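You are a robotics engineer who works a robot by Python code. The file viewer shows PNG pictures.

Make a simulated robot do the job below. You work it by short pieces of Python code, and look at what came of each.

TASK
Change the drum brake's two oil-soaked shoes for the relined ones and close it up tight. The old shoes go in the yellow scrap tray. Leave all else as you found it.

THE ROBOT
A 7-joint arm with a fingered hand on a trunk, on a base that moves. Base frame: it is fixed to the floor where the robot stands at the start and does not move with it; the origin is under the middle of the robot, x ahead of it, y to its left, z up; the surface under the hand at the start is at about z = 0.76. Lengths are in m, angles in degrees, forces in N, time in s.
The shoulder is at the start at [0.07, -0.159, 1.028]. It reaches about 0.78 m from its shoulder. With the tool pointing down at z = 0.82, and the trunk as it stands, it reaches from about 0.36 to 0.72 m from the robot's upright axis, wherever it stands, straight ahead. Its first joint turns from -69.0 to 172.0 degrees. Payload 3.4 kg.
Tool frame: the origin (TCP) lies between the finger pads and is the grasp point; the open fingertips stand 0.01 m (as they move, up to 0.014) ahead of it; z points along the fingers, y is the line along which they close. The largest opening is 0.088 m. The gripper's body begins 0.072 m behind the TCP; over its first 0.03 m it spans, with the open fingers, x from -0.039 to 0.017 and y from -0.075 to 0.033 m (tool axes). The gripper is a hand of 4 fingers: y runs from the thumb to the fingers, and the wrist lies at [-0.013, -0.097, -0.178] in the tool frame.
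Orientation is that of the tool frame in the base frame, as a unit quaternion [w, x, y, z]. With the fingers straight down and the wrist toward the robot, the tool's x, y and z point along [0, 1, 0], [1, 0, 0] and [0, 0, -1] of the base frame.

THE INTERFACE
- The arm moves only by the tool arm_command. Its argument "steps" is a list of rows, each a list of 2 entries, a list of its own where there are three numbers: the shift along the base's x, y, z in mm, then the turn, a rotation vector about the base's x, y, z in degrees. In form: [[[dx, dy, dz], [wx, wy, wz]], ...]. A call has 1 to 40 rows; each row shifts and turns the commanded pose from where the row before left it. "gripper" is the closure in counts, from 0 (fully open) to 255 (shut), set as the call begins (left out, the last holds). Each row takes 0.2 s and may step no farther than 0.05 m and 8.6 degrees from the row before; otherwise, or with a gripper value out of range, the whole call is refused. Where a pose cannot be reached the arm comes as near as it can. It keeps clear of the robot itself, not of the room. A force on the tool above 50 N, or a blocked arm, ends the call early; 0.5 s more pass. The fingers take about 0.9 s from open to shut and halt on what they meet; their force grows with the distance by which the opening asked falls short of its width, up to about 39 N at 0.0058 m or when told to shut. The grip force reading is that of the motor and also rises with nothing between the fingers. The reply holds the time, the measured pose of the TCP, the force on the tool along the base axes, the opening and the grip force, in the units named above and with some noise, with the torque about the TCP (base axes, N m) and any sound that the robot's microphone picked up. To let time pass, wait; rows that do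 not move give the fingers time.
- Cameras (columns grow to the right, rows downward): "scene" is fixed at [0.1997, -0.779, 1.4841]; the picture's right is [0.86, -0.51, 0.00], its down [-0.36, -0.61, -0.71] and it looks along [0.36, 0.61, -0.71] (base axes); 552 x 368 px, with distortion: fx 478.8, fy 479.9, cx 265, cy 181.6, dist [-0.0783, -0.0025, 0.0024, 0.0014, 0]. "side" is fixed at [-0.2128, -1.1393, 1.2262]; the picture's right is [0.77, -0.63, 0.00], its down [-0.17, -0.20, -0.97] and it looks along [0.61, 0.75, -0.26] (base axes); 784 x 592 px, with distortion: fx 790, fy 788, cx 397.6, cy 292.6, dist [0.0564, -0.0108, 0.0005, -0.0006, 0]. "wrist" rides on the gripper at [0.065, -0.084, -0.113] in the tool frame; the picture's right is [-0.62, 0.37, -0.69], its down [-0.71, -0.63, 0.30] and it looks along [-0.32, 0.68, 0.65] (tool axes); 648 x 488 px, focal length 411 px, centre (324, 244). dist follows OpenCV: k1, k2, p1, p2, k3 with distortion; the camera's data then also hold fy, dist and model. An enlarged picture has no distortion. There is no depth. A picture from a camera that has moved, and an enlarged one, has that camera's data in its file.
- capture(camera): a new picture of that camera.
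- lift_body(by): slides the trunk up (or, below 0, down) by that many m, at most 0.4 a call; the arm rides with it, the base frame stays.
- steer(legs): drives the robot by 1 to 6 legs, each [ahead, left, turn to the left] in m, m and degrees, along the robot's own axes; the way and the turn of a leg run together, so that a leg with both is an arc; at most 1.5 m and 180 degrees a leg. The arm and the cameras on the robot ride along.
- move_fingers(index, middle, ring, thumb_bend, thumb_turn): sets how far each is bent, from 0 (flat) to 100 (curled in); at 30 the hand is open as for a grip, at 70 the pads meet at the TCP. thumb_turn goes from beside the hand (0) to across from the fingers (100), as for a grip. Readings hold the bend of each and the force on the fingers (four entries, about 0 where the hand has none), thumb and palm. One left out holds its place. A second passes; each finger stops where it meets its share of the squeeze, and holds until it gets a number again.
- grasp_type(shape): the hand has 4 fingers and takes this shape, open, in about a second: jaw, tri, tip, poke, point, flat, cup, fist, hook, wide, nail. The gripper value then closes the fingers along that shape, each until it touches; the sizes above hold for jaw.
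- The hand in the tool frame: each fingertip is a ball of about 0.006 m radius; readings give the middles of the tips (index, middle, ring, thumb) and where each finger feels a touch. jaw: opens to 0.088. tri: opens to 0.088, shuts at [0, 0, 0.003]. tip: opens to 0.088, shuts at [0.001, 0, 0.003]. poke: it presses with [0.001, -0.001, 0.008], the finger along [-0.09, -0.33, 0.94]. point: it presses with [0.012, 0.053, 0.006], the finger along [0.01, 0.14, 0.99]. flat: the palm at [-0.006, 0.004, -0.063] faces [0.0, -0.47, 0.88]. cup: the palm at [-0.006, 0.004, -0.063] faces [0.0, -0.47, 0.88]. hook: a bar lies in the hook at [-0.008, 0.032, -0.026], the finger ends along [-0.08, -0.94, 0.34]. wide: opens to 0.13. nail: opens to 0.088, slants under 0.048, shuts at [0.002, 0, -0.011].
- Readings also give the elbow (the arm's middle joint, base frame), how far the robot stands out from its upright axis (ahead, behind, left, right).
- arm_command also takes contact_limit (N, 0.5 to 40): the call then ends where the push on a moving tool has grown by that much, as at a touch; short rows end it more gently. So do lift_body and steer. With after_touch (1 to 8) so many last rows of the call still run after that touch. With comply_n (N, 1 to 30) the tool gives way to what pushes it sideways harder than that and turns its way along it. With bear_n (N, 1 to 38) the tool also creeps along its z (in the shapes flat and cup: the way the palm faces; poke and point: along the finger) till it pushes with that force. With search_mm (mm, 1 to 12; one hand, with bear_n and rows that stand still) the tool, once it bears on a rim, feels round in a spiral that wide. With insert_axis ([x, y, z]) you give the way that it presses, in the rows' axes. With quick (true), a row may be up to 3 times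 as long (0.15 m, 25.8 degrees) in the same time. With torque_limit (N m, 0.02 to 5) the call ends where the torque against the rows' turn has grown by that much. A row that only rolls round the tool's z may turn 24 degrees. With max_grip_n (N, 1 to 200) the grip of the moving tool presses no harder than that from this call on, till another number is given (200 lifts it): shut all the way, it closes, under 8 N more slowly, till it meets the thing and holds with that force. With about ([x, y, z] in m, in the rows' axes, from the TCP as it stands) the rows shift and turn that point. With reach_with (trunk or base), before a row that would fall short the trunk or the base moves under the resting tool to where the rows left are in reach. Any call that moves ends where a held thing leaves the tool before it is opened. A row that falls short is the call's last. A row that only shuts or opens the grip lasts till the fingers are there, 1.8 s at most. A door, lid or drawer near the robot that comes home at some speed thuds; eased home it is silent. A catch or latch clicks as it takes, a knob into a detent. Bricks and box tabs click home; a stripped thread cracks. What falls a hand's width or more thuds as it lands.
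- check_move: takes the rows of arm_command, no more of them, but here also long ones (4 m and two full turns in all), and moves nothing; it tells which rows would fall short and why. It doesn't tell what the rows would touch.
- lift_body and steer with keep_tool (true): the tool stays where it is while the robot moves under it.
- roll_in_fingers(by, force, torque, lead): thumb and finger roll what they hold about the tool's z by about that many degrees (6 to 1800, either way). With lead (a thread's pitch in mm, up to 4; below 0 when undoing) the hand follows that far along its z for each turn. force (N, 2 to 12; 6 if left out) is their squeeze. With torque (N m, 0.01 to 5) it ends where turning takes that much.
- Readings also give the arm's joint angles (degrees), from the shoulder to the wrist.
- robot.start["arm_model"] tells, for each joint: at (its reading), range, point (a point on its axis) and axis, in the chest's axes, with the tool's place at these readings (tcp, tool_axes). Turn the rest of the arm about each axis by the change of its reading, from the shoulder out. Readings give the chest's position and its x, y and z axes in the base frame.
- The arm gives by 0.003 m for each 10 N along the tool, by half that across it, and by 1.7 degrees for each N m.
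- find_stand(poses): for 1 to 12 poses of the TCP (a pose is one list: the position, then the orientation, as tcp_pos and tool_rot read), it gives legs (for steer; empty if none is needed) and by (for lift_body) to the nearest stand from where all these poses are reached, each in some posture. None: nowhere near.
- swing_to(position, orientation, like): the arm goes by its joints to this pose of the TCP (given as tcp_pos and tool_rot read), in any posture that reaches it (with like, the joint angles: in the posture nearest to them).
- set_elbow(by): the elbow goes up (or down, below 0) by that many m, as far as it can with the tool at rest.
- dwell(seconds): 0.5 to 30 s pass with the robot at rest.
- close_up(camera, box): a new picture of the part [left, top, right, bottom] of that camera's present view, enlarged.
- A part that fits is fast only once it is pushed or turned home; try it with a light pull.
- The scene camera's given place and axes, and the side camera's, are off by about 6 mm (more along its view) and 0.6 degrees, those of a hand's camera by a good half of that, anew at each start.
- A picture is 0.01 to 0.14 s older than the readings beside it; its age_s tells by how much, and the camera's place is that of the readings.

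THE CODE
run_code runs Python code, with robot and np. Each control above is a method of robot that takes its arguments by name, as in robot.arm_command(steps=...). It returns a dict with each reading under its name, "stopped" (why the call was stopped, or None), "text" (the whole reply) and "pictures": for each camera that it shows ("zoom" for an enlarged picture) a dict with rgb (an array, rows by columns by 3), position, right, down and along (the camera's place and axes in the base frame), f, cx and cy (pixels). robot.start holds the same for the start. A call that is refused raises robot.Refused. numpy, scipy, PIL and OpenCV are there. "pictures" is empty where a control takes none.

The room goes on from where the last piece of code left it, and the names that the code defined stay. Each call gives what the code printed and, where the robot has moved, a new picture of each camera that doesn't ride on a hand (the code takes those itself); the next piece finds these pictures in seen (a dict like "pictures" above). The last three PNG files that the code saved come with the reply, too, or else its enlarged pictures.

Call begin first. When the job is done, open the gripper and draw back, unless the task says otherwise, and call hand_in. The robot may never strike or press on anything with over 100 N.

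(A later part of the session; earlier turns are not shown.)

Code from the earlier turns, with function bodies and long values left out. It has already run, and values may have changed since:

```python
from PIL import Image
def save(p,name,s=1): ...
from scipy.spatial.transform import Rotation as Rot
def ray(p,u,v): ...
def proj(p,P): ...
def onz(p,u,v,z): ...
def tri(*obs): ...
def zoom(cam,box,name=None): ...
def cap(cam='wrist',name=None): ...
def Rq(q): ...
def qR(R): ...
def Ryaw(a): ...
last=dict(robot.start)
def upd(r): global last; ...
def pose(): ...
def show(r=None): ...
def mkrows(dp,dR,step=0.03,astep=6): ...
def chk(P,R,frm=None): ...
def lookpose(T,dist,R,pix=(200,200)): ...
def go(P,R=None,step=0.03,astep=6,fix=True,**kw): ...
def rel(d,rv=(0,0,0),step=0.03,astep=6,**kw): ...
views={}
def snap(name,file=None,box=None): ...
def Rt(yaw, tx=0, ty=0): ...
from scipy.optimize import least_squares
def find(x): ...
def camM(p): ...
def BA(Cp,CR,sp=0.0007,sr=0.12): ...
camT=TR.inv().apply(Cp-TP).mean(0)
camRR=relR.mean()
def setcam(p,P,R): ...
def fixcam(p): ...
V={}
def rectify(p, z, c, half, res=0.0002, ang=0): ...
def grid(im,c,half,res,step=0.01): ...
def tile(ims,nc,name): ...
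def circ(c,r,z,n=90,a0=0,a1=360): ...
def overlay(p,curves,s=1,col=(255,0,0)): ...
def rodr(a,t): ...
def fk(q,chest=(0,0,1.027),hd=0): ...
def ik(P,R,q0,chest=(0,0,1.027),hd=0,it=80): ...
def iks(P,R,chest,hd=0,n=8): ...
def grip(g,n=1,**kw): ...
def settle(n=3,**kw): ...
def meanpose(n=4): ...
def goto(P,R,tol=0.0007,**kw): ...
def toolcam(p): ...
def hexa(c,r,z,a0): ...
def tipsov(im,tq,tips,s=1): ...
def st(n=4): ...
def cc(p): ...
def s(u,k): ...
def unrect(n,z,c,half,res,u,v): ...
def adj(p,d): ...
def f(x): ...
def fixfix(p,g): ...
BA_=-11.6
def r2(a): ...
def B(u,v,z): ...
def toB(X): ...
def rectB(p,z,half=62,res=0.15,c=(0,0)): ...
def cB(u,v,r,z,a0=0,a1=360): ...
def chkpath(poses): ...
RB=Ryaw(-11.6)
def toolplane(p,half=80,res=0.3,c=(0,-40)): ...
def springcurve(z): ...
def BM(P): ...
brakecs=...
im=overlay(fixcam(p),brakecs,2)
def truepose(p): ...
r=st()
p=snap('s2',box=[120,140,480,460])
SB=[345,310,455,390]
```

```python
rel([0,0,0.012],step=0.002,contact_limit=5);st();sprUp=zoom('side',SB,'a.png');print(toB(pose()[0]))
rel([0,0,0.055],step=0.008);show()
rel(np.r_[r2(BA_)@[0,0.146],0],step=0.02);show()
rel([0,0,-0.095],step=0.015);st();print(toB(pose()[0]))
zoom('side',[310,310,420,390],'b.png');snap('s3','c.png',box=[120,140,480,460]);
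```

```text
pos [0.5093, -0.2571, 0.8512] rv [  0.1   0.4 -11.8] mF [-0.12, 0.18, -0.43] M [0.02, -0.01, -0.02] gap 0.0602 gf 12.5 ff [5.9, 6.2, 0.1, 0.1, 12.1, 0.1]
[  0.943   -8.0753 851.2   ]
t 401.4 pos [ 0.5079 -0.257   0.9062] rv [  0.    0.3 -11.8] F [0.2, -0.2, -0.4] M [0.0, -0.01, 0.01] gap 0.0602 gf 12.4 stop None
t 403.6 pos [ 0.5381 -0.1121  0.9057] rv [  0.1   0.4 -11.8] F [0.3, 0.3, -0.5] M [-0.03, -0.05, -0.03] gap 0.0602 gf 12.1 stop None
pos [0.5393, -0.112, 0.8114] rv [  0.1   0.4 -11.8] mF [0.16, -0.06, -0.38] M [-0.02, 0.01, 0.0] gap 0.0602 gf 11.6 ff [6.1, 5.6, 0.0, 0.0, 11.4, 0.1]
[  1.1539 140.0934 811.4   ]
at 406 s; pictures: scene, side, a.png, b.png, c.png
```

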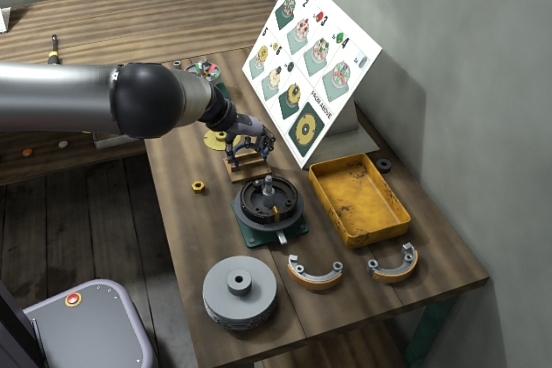

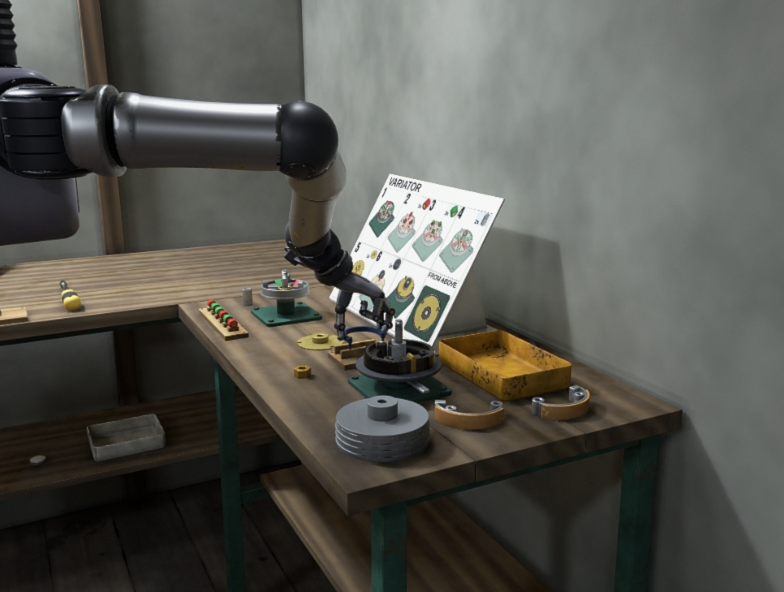

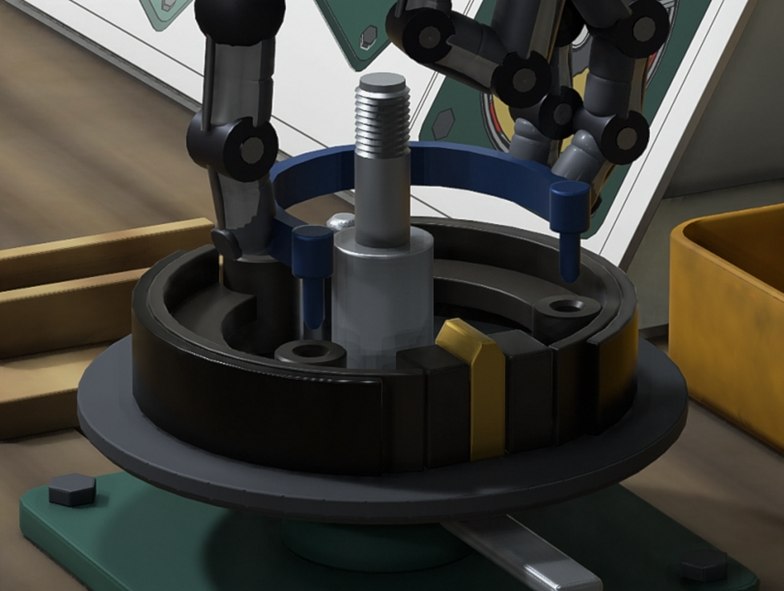

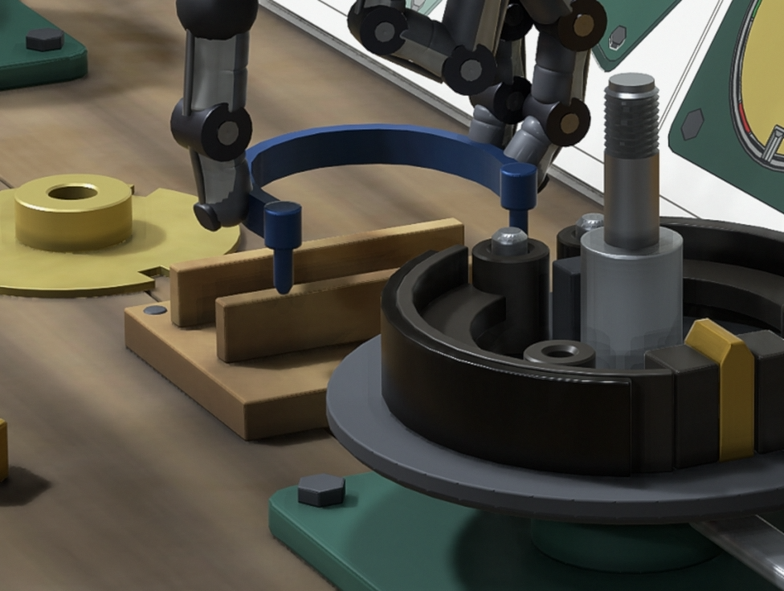

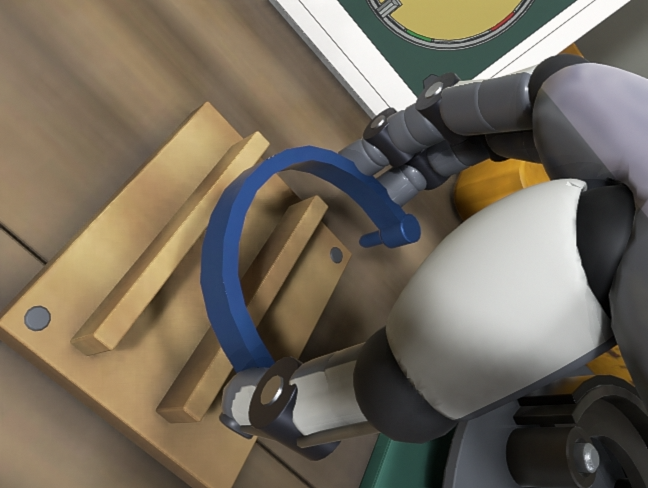

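```python
r=rel([0,0,-0.02],step=0.001,contact_limit=2);st();print(toB(pose()[0]))
p=snap('s4',box=[120,140,480,460]);SPR1=(pose(),truepose(p))
grip(38,2);st();p2=snap('s5',box=[120,140,480,460])
rel([0,0,0.04],step=0.008);rel([0,0,0.08],step=0.03)
tile([p['rgb'],p2['rgb']],2,'a.png');zoom('side',[310,310,420,390],'b.png');
```

```text
STOP stopped in row 20: the force on the tool changed by as much as was asked; the commanded pose now lies on the row's line, as far along as the tool got
pos [0.5378, -0.1138, 0.7928] rv [  0.    0.3 -11.8] mF [0.39, 0.32, 0.33] M [-0.02, -0.04, -0.02] gap 0.0602 gf 11.5 ff [5.6, 6.1, 0.0, 0.0, 11.5, 0.0]
[  0.0465 138.0285 792.8   ]
pos [0.5378, -0.1139, 0.7928] rv [  0.1   0.4 -11.8] mF [-0.2, -0.19, 0.0] M [0.03, 0.03, 0.04] gap 0.0742 gf 0.1 ff [0.0, 0.1, 0.0, 0.0, 0.0, 0.0]
at 417 s; pictures: scene, side, a.png, b.png
```

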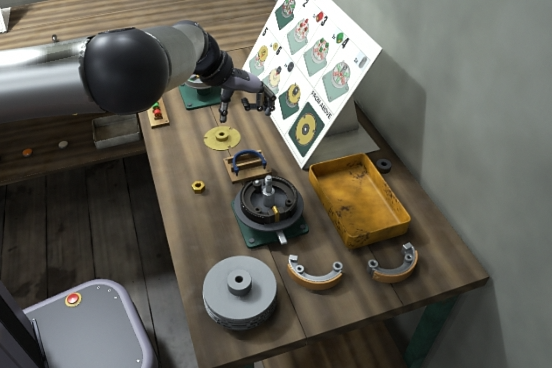

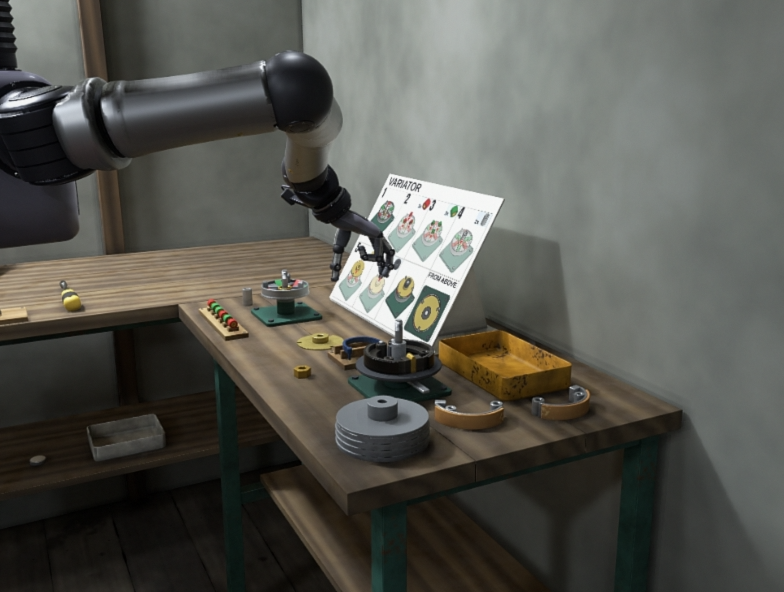

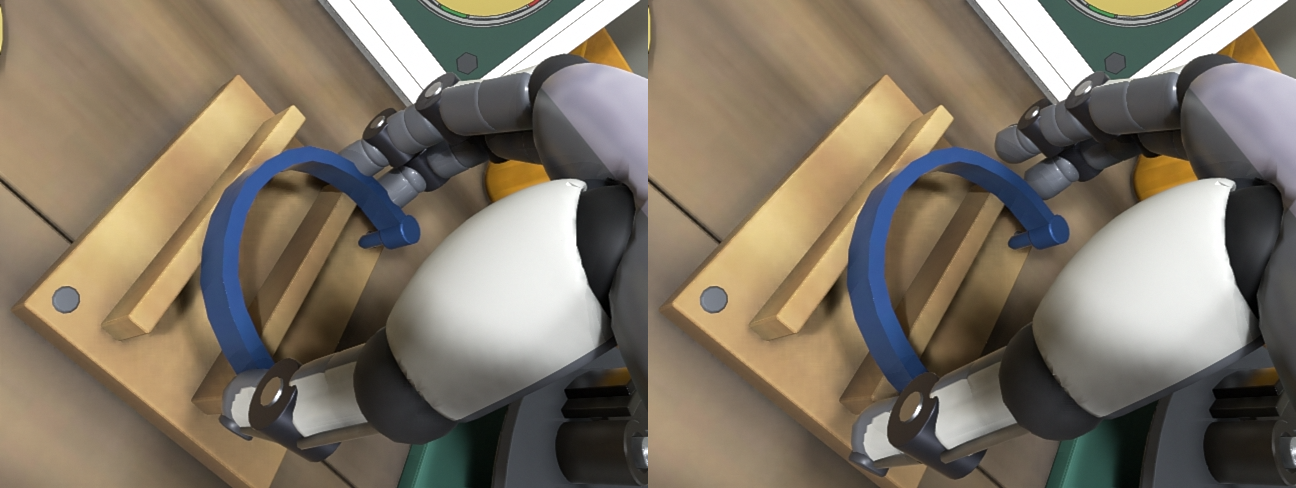

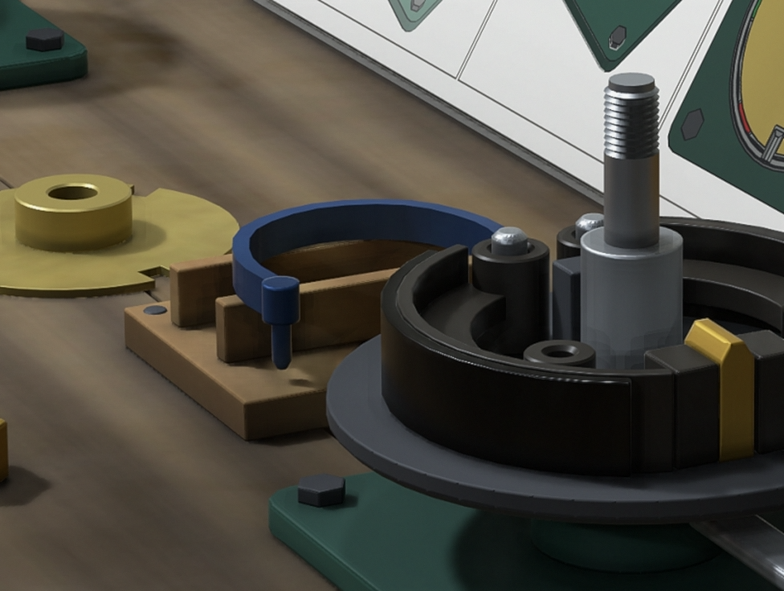

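```python
tile([rectB(V[n],0.798,half=120,res=0.4,c=(180,-20)) for n in ('v4','v6','v8','v7')],2,'a.png')
for yaw in (-11.6,-40,-70,-100):
  for u,v in ((170,-60),(200,-60),(170,20),(200,20),(220,-20)):
    R=Ryaw(yaw)
    print(yaw,u,v,chkpath([(B(50,0,0.90),RB),(B(u,v,0.90),R),(B(u,v,0.785),R)])[:110])
```

```text
-11.6 170 -60 every row is in reach
-11.6 200 -60 would fall short: row 3 (row 3: joint 7 at its end (1 is at the shoulder); short by 0.068 m and 0.0 degrees; t
-11.6 170 20 every row is in reach
-11.6 200 20 would fall short: row 3 (row 3: joint 7 at its end (1 is at the shoulder); short by 0.037 m and 0.0 degrees; t
-11.6 220 -20 would fall short: row 2, 3 (row 2: joint 7 at its end (1 is at the shoulder); short by 0.004 m and 0.0 degrees
-40 170 -60 every row is in reach
-40 200 -60 would fall short: row 3 (row 3: the arm is stretched; short by 0.058 m and 0.0 degrees; the last pose is in re
-40 170 20 every row is in reach
-40 200 20 would fall short: row 3 (row 3: the arm is stretched; short by 0.067 m and 0.0 degrees; the last pose is in re
-40 220 -20 would fall short: row 2, 3 (row 2: the arm is stretched; short by 0.007 m and 1.0 degrees; no clear posture re
-70 170 -60 would fall short: row 3 (row 3: the arm is stretched; short by 0.054 m and 0.0 degrees; the last pose is in re
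-70 200 -60 would fall short: row 2, 3 (row 2: the arm is stretched; short by 0.013 m and 5.0 degrees; no clear posture re
-70 170 20 would fall short: row 3 (row 3: the arm is stretched; short by 0.086 m and 0.0 degrees; the last pose is in re
-70 200 20 would fall short: row 2, 3 (row 2: the arm is stretched; short by 0.017 m and 7.0 degrees; no clear posture re
-70 220 -20 would fall short: row 2, 3 (row 2: the arm is stretched; short by 0.03 m and 9.0 degrees; no clear posture rea
-100 170 -60 would fall short: row 2, 3 (row 2: the arm is stretched; short by 0.018 m and 12.0 degrees; no clear posture r
-100 200 -60 would fall short: row 2, 3 (row 2: the arm is stretched; short by 0.037 m and 20.0 degrees; no clear posture r
-100 170 20 would fall short: row 2, 3 (row 2: the arm is stretched; short by 0.021 m and 15.0 degrees; no clear posture r
-100 200 20 would fall short: row 2, 3 (row 2: the arm is stretched; short by 0.038 m and 22.0 degrees; no clear posture r
-100 220 -20 would fall short: row 2, 3 (row 2: the arm is stretched; short by 0.049 m and 25.0 degrees; no clear posture r
at 417 s; pictures: scene, side, a.png
```

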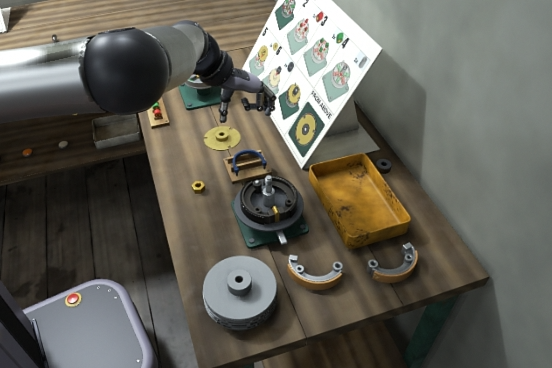

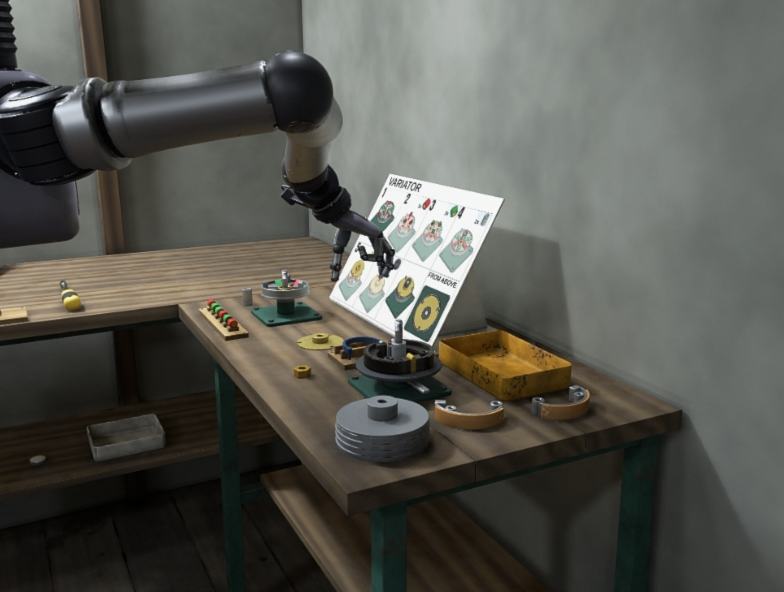

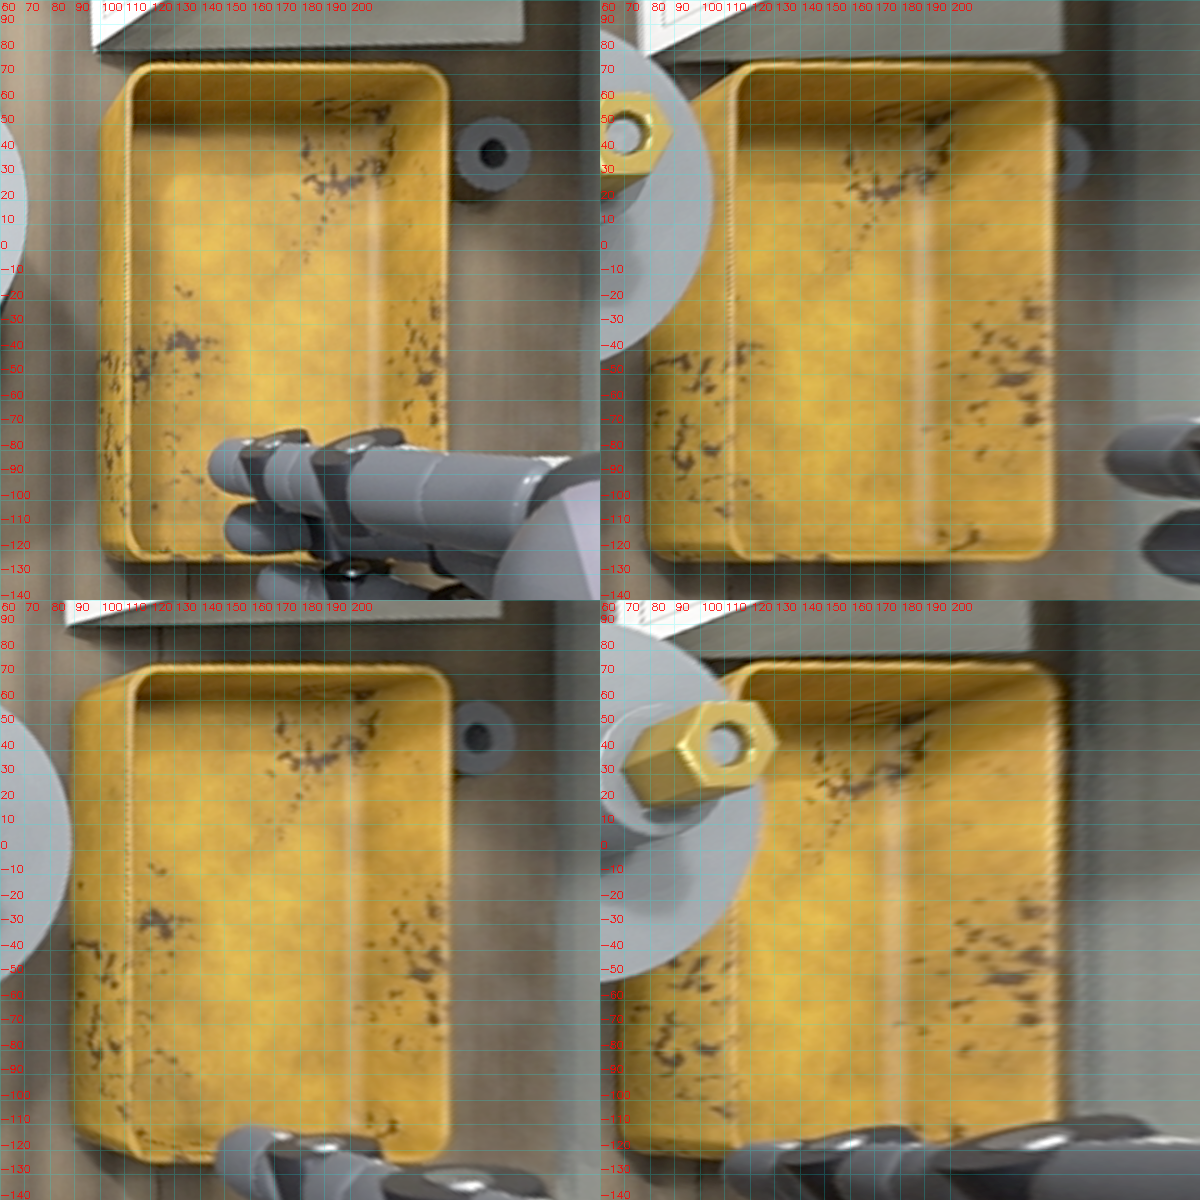

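```python
CMD=list(pose())
def blend(k=0.3):
    p,r=pose();CMD[0]=CMD[0]+k*(p-CMD[0]);CMD[1]=Rot.from_rotvec(k*(r*CMD[1].inv()).as_rotvec())*CMD[1]
def sync(): CMD[0],CMD[1]=pose()
def mv(P,R=None,step=0.025,astep=5,k=0.3,**kw):
    if R is None: R=CMD[1]
    P=np.array(P,float);rows=mkrows(P-CMD[0],R*CMD[1].inv(),step,astep)
    while rows:
        res=upd(robot.arm_command(steps=rows[:40],**kw));rows=rows[40:]
        if res['stopped']: print('STOP',res['stopped'][:60]);sync();return res
    CMD[0],CMD[1]=P,R
    e=np.linalg.norm(pose()[0]-P)
    if 'short' in res['text'] or e>0.005: print('OFF',e,[l for l in res['text'].split('\n') if 'short' in l]);sync()
    else: blend(k)
    return res
def dmv(du,dv,dz,**kw):
    kw.setdefault('k',0);return mv(CMD[0]+np.r_[r2(BA_)@[du,dv],dz]*1e-3,**kw)
def stB(n=4):
    r=settle(n);R=Rq(r['tool_rot']);F=np.array(r['mean force']);Fb=np.r_[r2(-BA_)@F[:2],F[2]]
    print('B',toB(r['tcp_pos']).round(1),'cmd',toB(CMD[0]).round(1),'rv',np.round((R*RB.inv()).as_rotvec(degrees=True),1),'Fb',Fb.round(2),'M',r['moment'],'gap',r['finger_gap'],'ff',r['finger forces']);return r
mv(B(50,0,0.95),RB)
upd(robot.lift_body(by=-0.05));sync();show()
grip(195,1,max_grip_n=200)
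print(chkpath([(B(50,0,0.82),RB),(B(50,0,0.90),RB),(B(175,10,0.90),RB),(B(175,10,0.783),RB),(B(175,10,0.90),RB),(B(-50,0,0.90),RB),(B(-50,0,0.82),RB),(B(-50,0,0.90),RB),(B(168,-68,0.90),RB),(B(168,-68,0.783),RB)]))
mv(B(50.3,0,0.86),RB);mv(B(50.3,0,0.84),RB,step=0.005,contact_limit=3);stB()
p=snap('f1',box=[60,160,420,480]);Image.fromarray(overlay(fixcam(p),brakecs[:6],1.5)).save('a.png')
zoom('side',SB,'b.png');
```

```text
t 419.6 pos [ 0.5607 -0.2605  0.8999] rv [ -0.2   0.  -11.6] F [-0.1, -0.7, 0.2] M [-0.01, -0.01, -0.03] gap 0.0742 gf 0.0 stop None
every row is in reach
B [ 49.2   0.4 839.7] cmd [ 50.    0.1 839.8] rv [ 0.1 -0.1 -0. ] Fb [0.03 0.29 0.19] M [0.03, -0.01, 0.02] gap 0.0216 ff [0.0, 0.0, 0.0, 0.0, 0.1, 0.1]
at 424 s; pictures: scene, side, a.png, b.png
```

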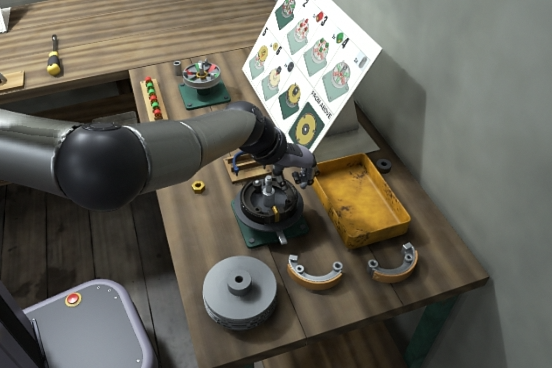

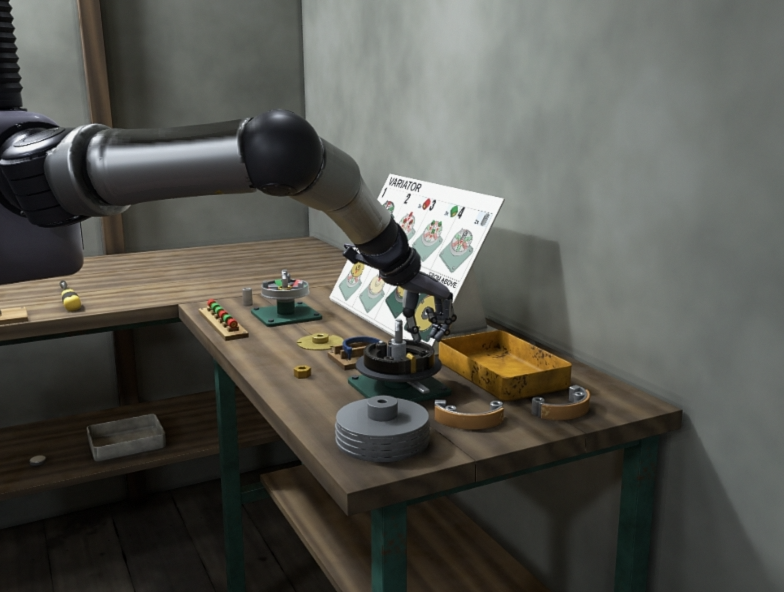

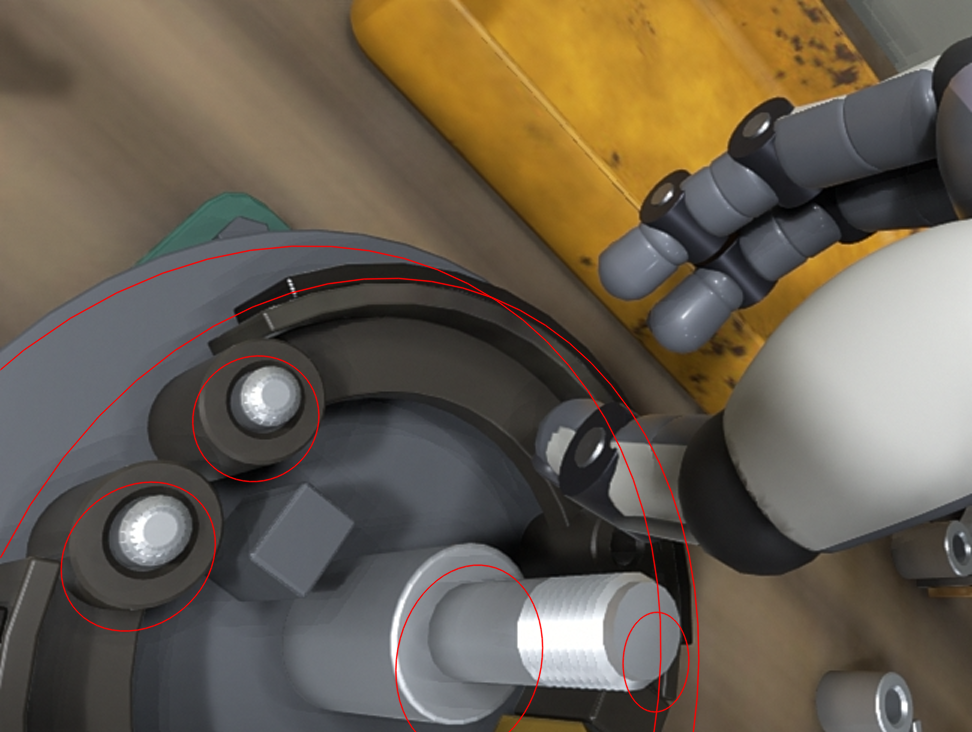

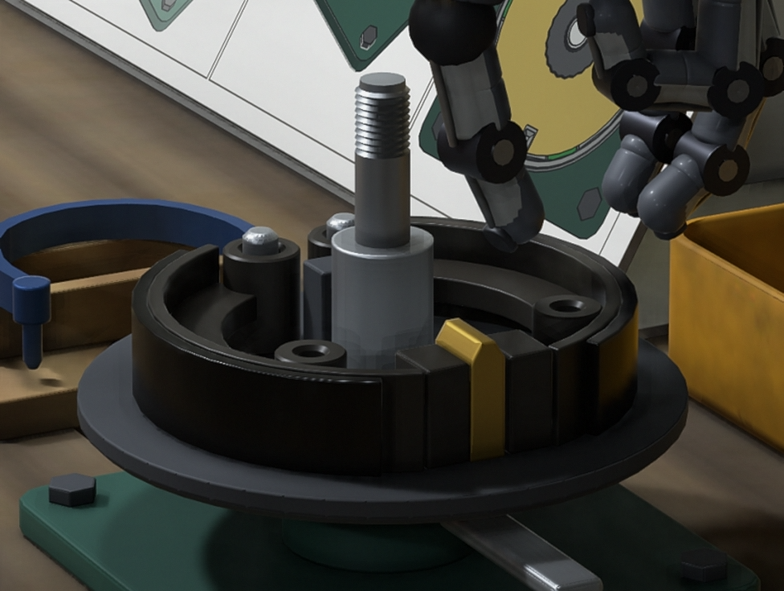

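```python
MP={'stud':B(0,0,0.8723),'anN':B(-10.2,39,0.8288),'anF':B(10.2,39,0.8288),'shoulder':B(0,0,0.8368)}
def locate(p,obs,sp=1.2):
    # translation correction of a wrist picture from points of known place
    q=fixcam(p)
    def f(x):
        qq=dict(q);qq['position']=q['position']+x*1e-3
        return np.concatenate([(proj(qq,MP[k] if isinstance(k,str) else k)[0]-u)/1.0 for k,u in obs]+[x/sp])
    so=least_squares(f,np.zeros(3));qq=dict(q);qq['position']=q['position']+so.x*1e-3
    P,R=truepose(p);print('corr',so.x.round(2),'res',so.fun[:-3].round(1),'trueTCP B',toB(P+so.x*1e-3).round(1))
    return qq,(P+so.x*1e-3,R)
q,T=locate(views['f1'],[('stud',s((648,630),1.5)),('anN',s((157,530),1.5)),('anF',s((273,396),1.5)),('shoulder',s((465,632),1.5))])
dmv(2,0,0)
r=dmv(0,0,-18,step=0.001,contact_limit=2.5);r=stB();print(r['fingertips'],r.get('touch'))
zoom('side',SB,'b.png');
```

```text
corr [-2.69 -0.49  2.09] res [-1.   1.6  0.  -0.9 -0.8 -1.1  2.2  0.4] trueTCP B [ 47.9  -0.2 841.4]
STOP stopped in row 19: the force on the tool changed by as much 
B [ 50.8  -0.5 823.9] cmd [ 50.7  -0.7 823.9] rv [ 0.1  0.1 -0. ] Fb [ 0.48 -0.05  2.27] M [0.06, 0.02, 0.01] gap 0.0207 ff [0.0, 0.1, 0.1, 0.0, 2.0, 0.1]
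[[0.0076, 0.0158, 0.0032], [-0.0067, 0.0163, 0.0029], [-0.0208, -0.0053, -0.0461], [-0.0001, -0.0175, 0.0022]] [None, None, None, [0.0004, -0.0155, 0.0085]]
at 430 s; pictures: scene, side, b.png
```

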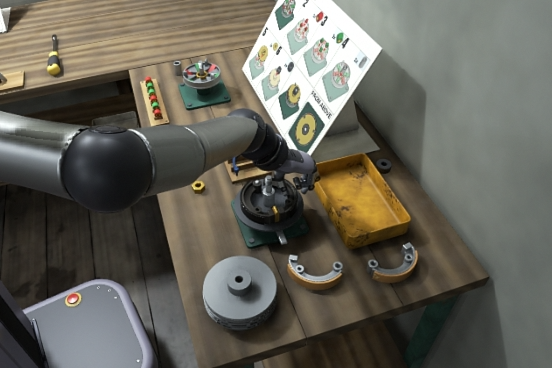

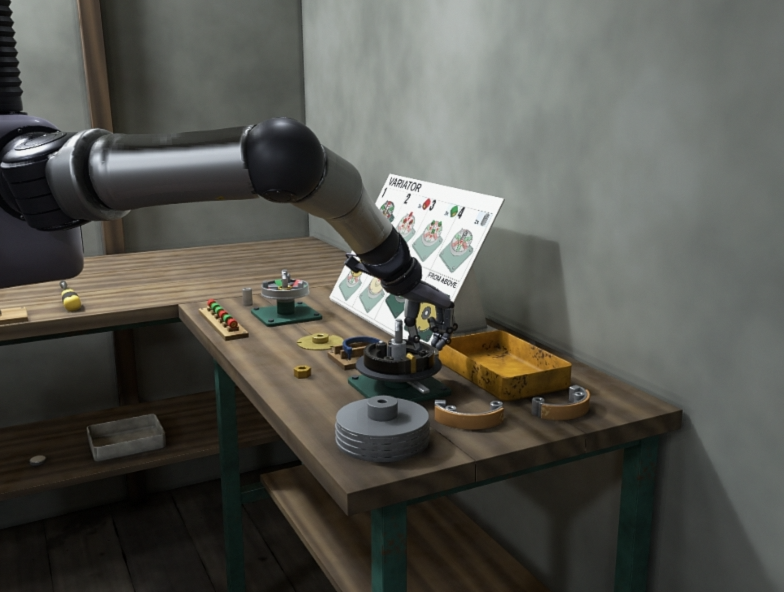

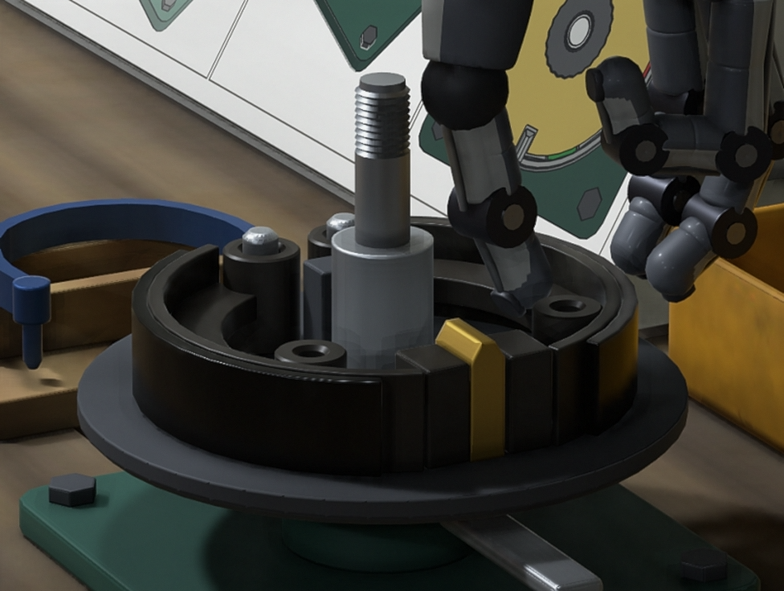

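```python
dmv(0,0,0.6);stB()
grip(255,2,max_grip_n=15);r=stB();print(r['fingertips'],r.get('touch'))
p=snap('f2',box=[60,160,420,480]);Image.fromarray(overlay(fixcam(p),brakecs[:6],1.5)).save('a.png');FAR0=(pose(),truepose(p))
for i in range(3):
    dmv(0,0,2,step=0.001);r=stB()
print(r['fingertips'],r.get('touch'))
zoom('side',SB,'b.png');
```

```text
B [ 50.4  -1.1 826.2] cmd [ 50.7  -0.7 824.5] rv [ 0.1 -0.1 -0. ] Fb [-0.03  0.31  0.28] M [0.03, 0.0, 0.0] gap 0.0212 ff [0.1, 0.0, 0.1, 0.0, 0.2, 0.0]
B [ 49.5   1.3 825.7] cmd [ 50.7  -0.7 824.5] rv [ 0.2  0.1 -0.2] Fb [-0.25  0.58  1.13] M [0.01, 0.08, -0.05] gap 0.0063 ff [6.0, 7.6, 0.0, 0.0, 13.9, 0.0]
[[0.0077, 0.0071, 0.0033], [-0.0072, 0.0078, 0.0031], [-0.0205, -0.004, -0.0551], [0.0004, -0.0136, 0.0028]] [[0.007, 0.0055, 0.0033], [-0.0076, 0.005, 0.0035], None, [-0.0042, -0.0144, 0.0098]]
B [ 52.   -0.5 824.5] cmd [ 50.7  -0.7 826.5] rv [ 0.1  0.1 -0. ] Fb [-0.55  1.3  -0.84] M [-0.01, 0.05, -0.05] gap 0.0063 ff [5.8, 7.4, 0.0, 0.0, 15.2, 0.1]
B [ 51.    0.2 826.9] cmd [ 50.7  -0.7 828.5] rv [ 0.1  0.1 -0. ] Fb [-0.64  1.72 -2.06] M [0.04, 0.02, -0.04] gap 0.0057 ff [5.4, 6.9, 0.0, 0.0, 15.0, 0.1]
STOP stopped in row 3: the held thing left the tool; the commande
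B [ 50.3  -1.3 832.5] cmd [ 51.6  -0.8 833.8] rv [-0.  -0.2 -0. ] Fb [0.41 0.23 2.21] M [-0.03, -0.02, -0.01] gap 0.0 ff [0.1, 0.1, 0.0, 0.0, 0.0, 0.1]
[[0.0073, -0.0001, 0.0038], [-0.0077, -0.0057, -0.0023], [-0.021, -0.0044, -0.0535], [-0.0001, 0.006, -0.0014]] None
at 441 s; pictures: scene, side, a.png, b.png
```

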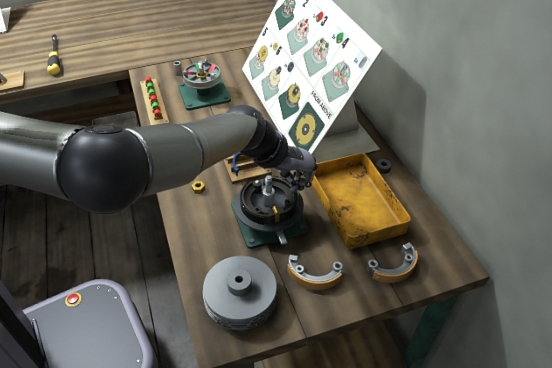

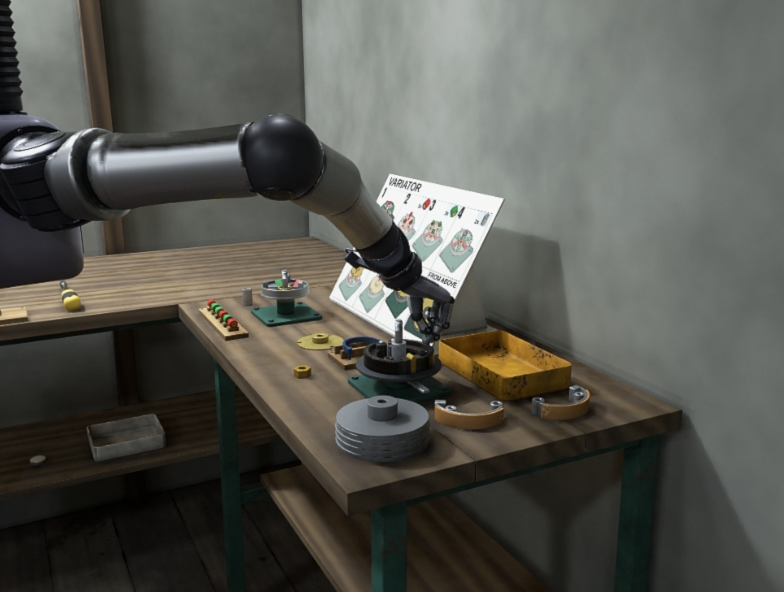

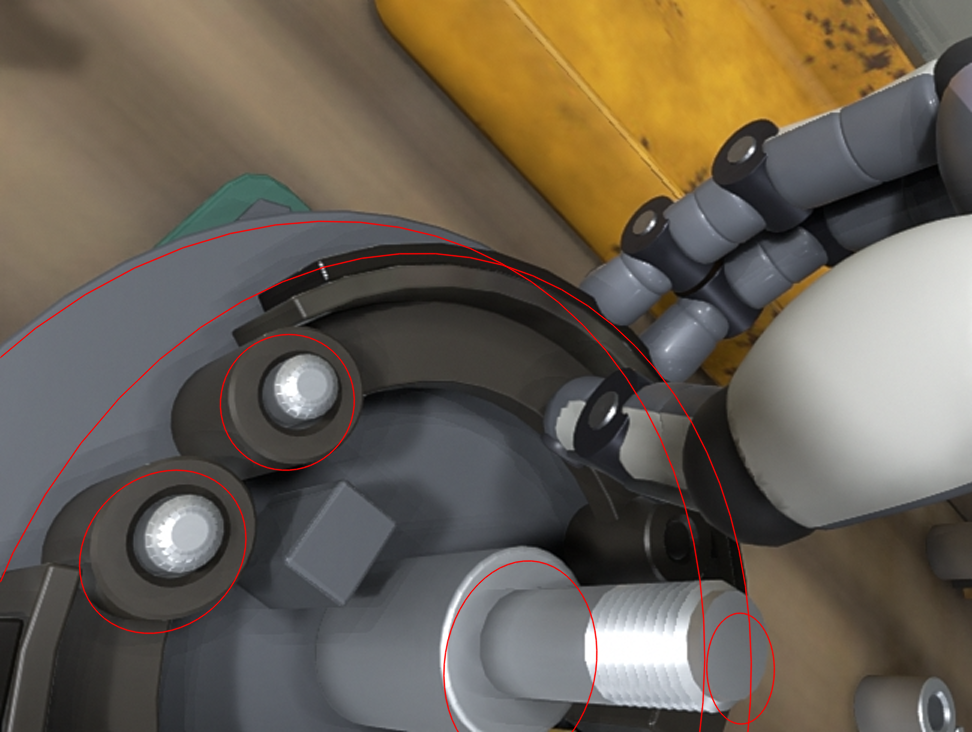

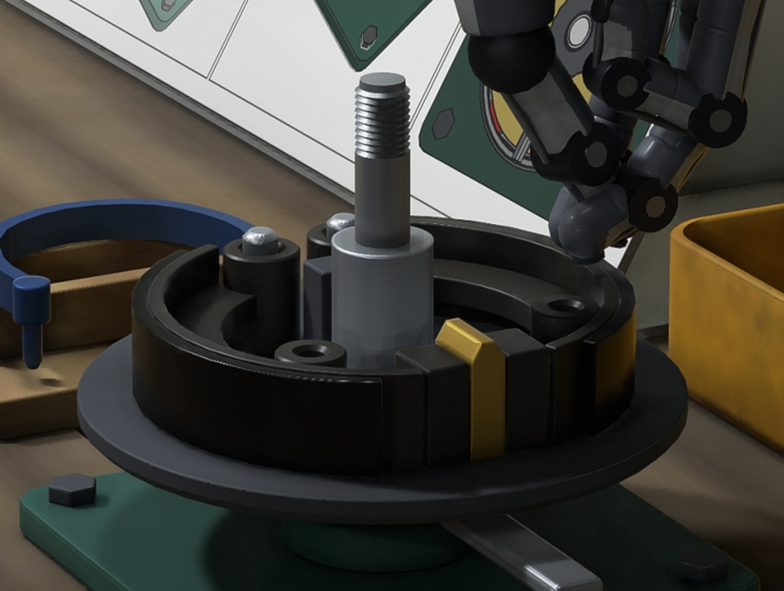

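```python
dmv(0,0,6,step=0.002);grip(170,2,max_grip_n=200);r=grip(212,2);r=stB();print(r['fingertips'])
dmv(0.8,0.6,-5,step=0.002,contact_limit=2.5);r=stB()
p=snap('f3',box=[60,160,420,480]);save(p,'a.png',1.5)
zoom('side',SB,'b.png');
```

```text
B [ 51.4  -1.9 836.1] cmd [ 51.6  -0.8 839.8] rv [-0.  -0.2 -0. ] Fb [-0.43 -0.04 -0.12] M [-0.02, -0.05, -0.01] gap 0.0144 ff [0.0, 0.1, 0.0, 0.0, 0.0, 0.1]
[[0.0069, 0.0123, 0.0046], [-0.007, 0.0133, 0.003], [-0.021, -0.0058, -0.0462], [-0.0001, -0.0145, 0.0022]]
B [ 51.5  -0.7 832.7] cmd [ 52.4  -0.2 834.8] rv [-0.  -0.2 -0. ] Fb [ 0.14 -0.12  0.08] M [-0.02, -0.02, -0.01] gap 0.0144 ff [0.0, 0.1, 0.0, 0.1, 0.1, 0.1]
at 448 s; pictures: scene, side, a.png, b.png
```

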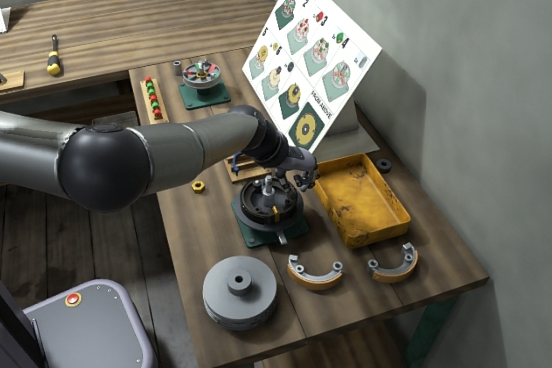

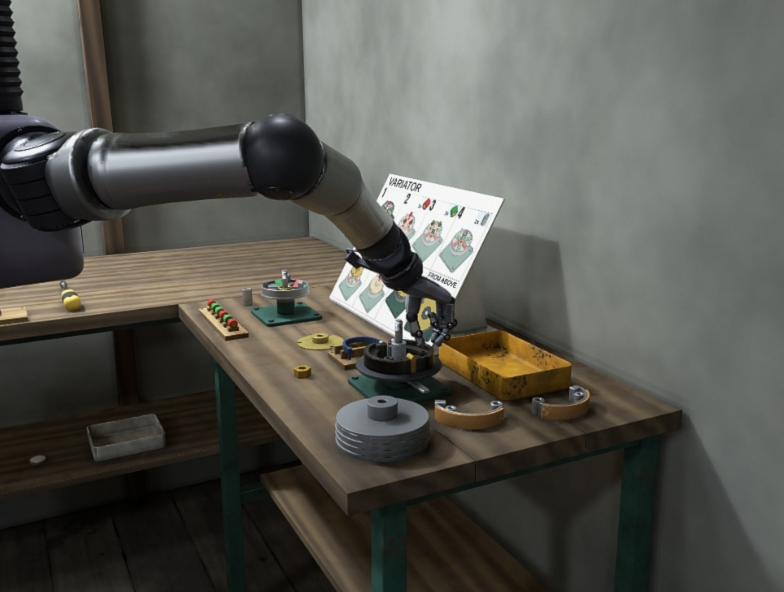

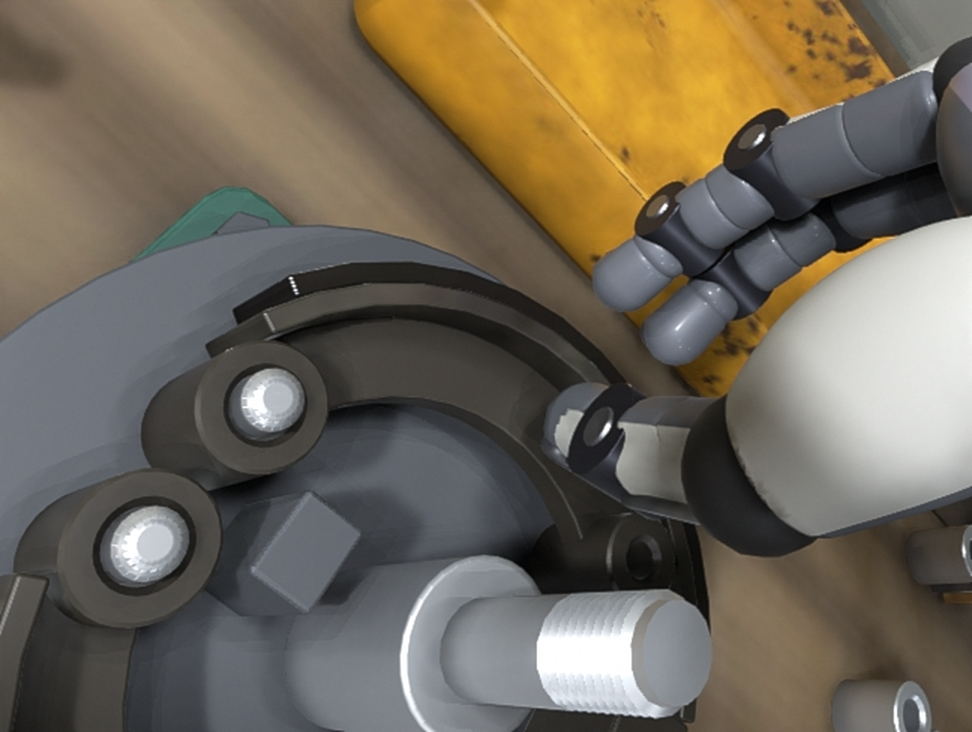

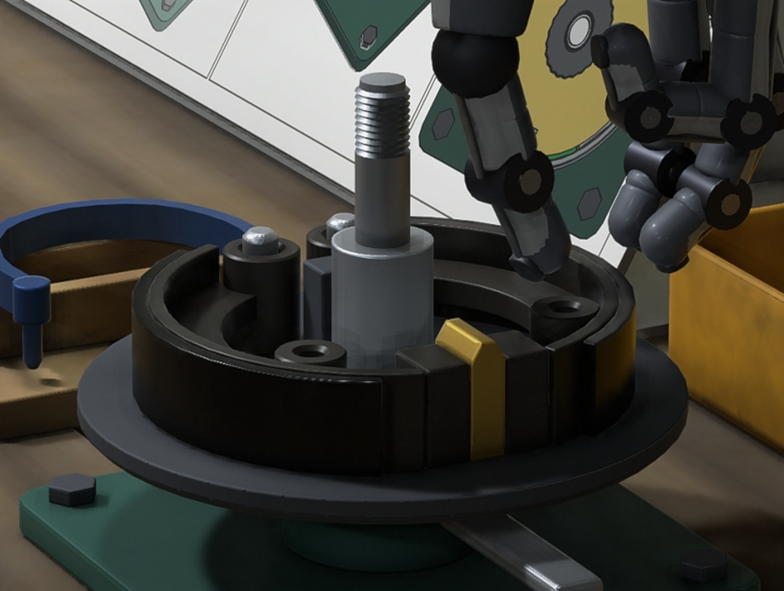

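```python
q,T=locate(views['f3'],[('stud',s((676,654),1.5)),('anN',s((155,540),1.5)),('anF',s((277,399),1.5)),('shoulder',s((475,645),1.5))])
e=toB(T[0]);dmv(51.5-e[0],-e[1],0)
r=dmv(0,0,-12,step=0.001,contact_limit=2);r=stB();print(r['fingertips'],r.get('touch'))
zoom('side',[395,325,450,366],'b.png');
```

```text
corr [-2.89  0.09  3.34] res [-1.2 -1.5 -0.9  0.4 -1.5 -0.7  4.3  2.3] trueTCP B [ 50.4  -0.9 835. ]
STOP stopped in row 10: the force on the tool changed by as much 
B [ 51.7   0.6 826.2] cmd [ 51.7   0.7 826.3] rv [ 0.  0. -0.] Fb [-0.01  0.28  1.22] M [-0.02, 0.01, 0.0] gap 0.0145 ff [0.0, 0.0, 0.0, 0.1, 0.9, 0.0]
[[0.0069, 0.0123, 0.0046], [-0.007, 0.0133, 0.003], [-0.021, -0.0058, -0.0462], [-0.0002, -0.0154, 0.0033]] [None, None, None, [0.0028, -0.0176, 0.01]]
at 452 s; pictures: scene, side, b.png
```

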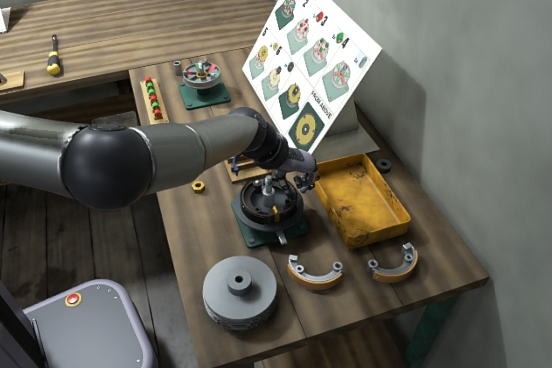

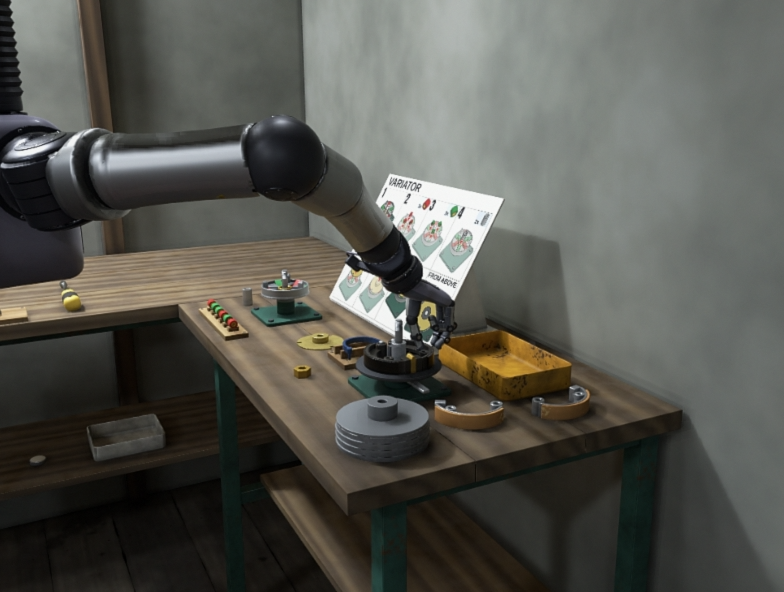

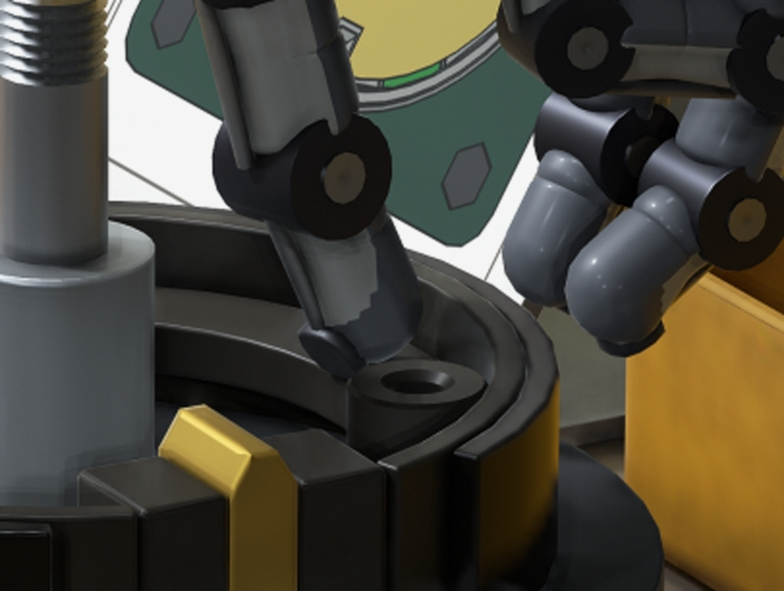

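```python
dmv(0,0,0.7);dmv(2.0,0,0,step=0.001);stB()
grip(255,2,max_grip_n=12);r=stB();print(r['fingertips'],r.get('touch'))
zoom('side',[395,325,450,366],'b.png');p=snap('f4','a.png',box=[60,160,420,480])
```

```text
B [ 55.2   1.1 825.9] cmd [ 53.7   0.7 827. ] rv [ 0.  0. -0.] Fb [-0.7  -0.09  2.18] M [-0.02, 0.03, 0.01] gap 0.014 ff [0.0, 0.0, 0.1, 0.0, 1.7, 0.0]
B [ 55.7   1.1 825.5] cmd [ 53.7   0.7 827. ] rv [-0.  -0.2 -0. ] Fb [0.36 0.72 0.18] M [0.0, -0.03, -0.02] gap 0.0026 ff [6.4, 4.1, 0.0, 0.0, 10.9, 0.1]
[[0.0069, 0.0032, 0.0038], [-0.0076, 0.0027, 0.0033], [-0.0202, -0.0039, -0.0563], [0.0001, -0.0124, 0.0021]] [[0.0074, -0.0012, 0.0033], [-0.0082, -0.001, 0.0035], None, [0.0006, -0.0085, 0.0019]]
at 457 s; pictures: scene, side, b.png, a.png
```

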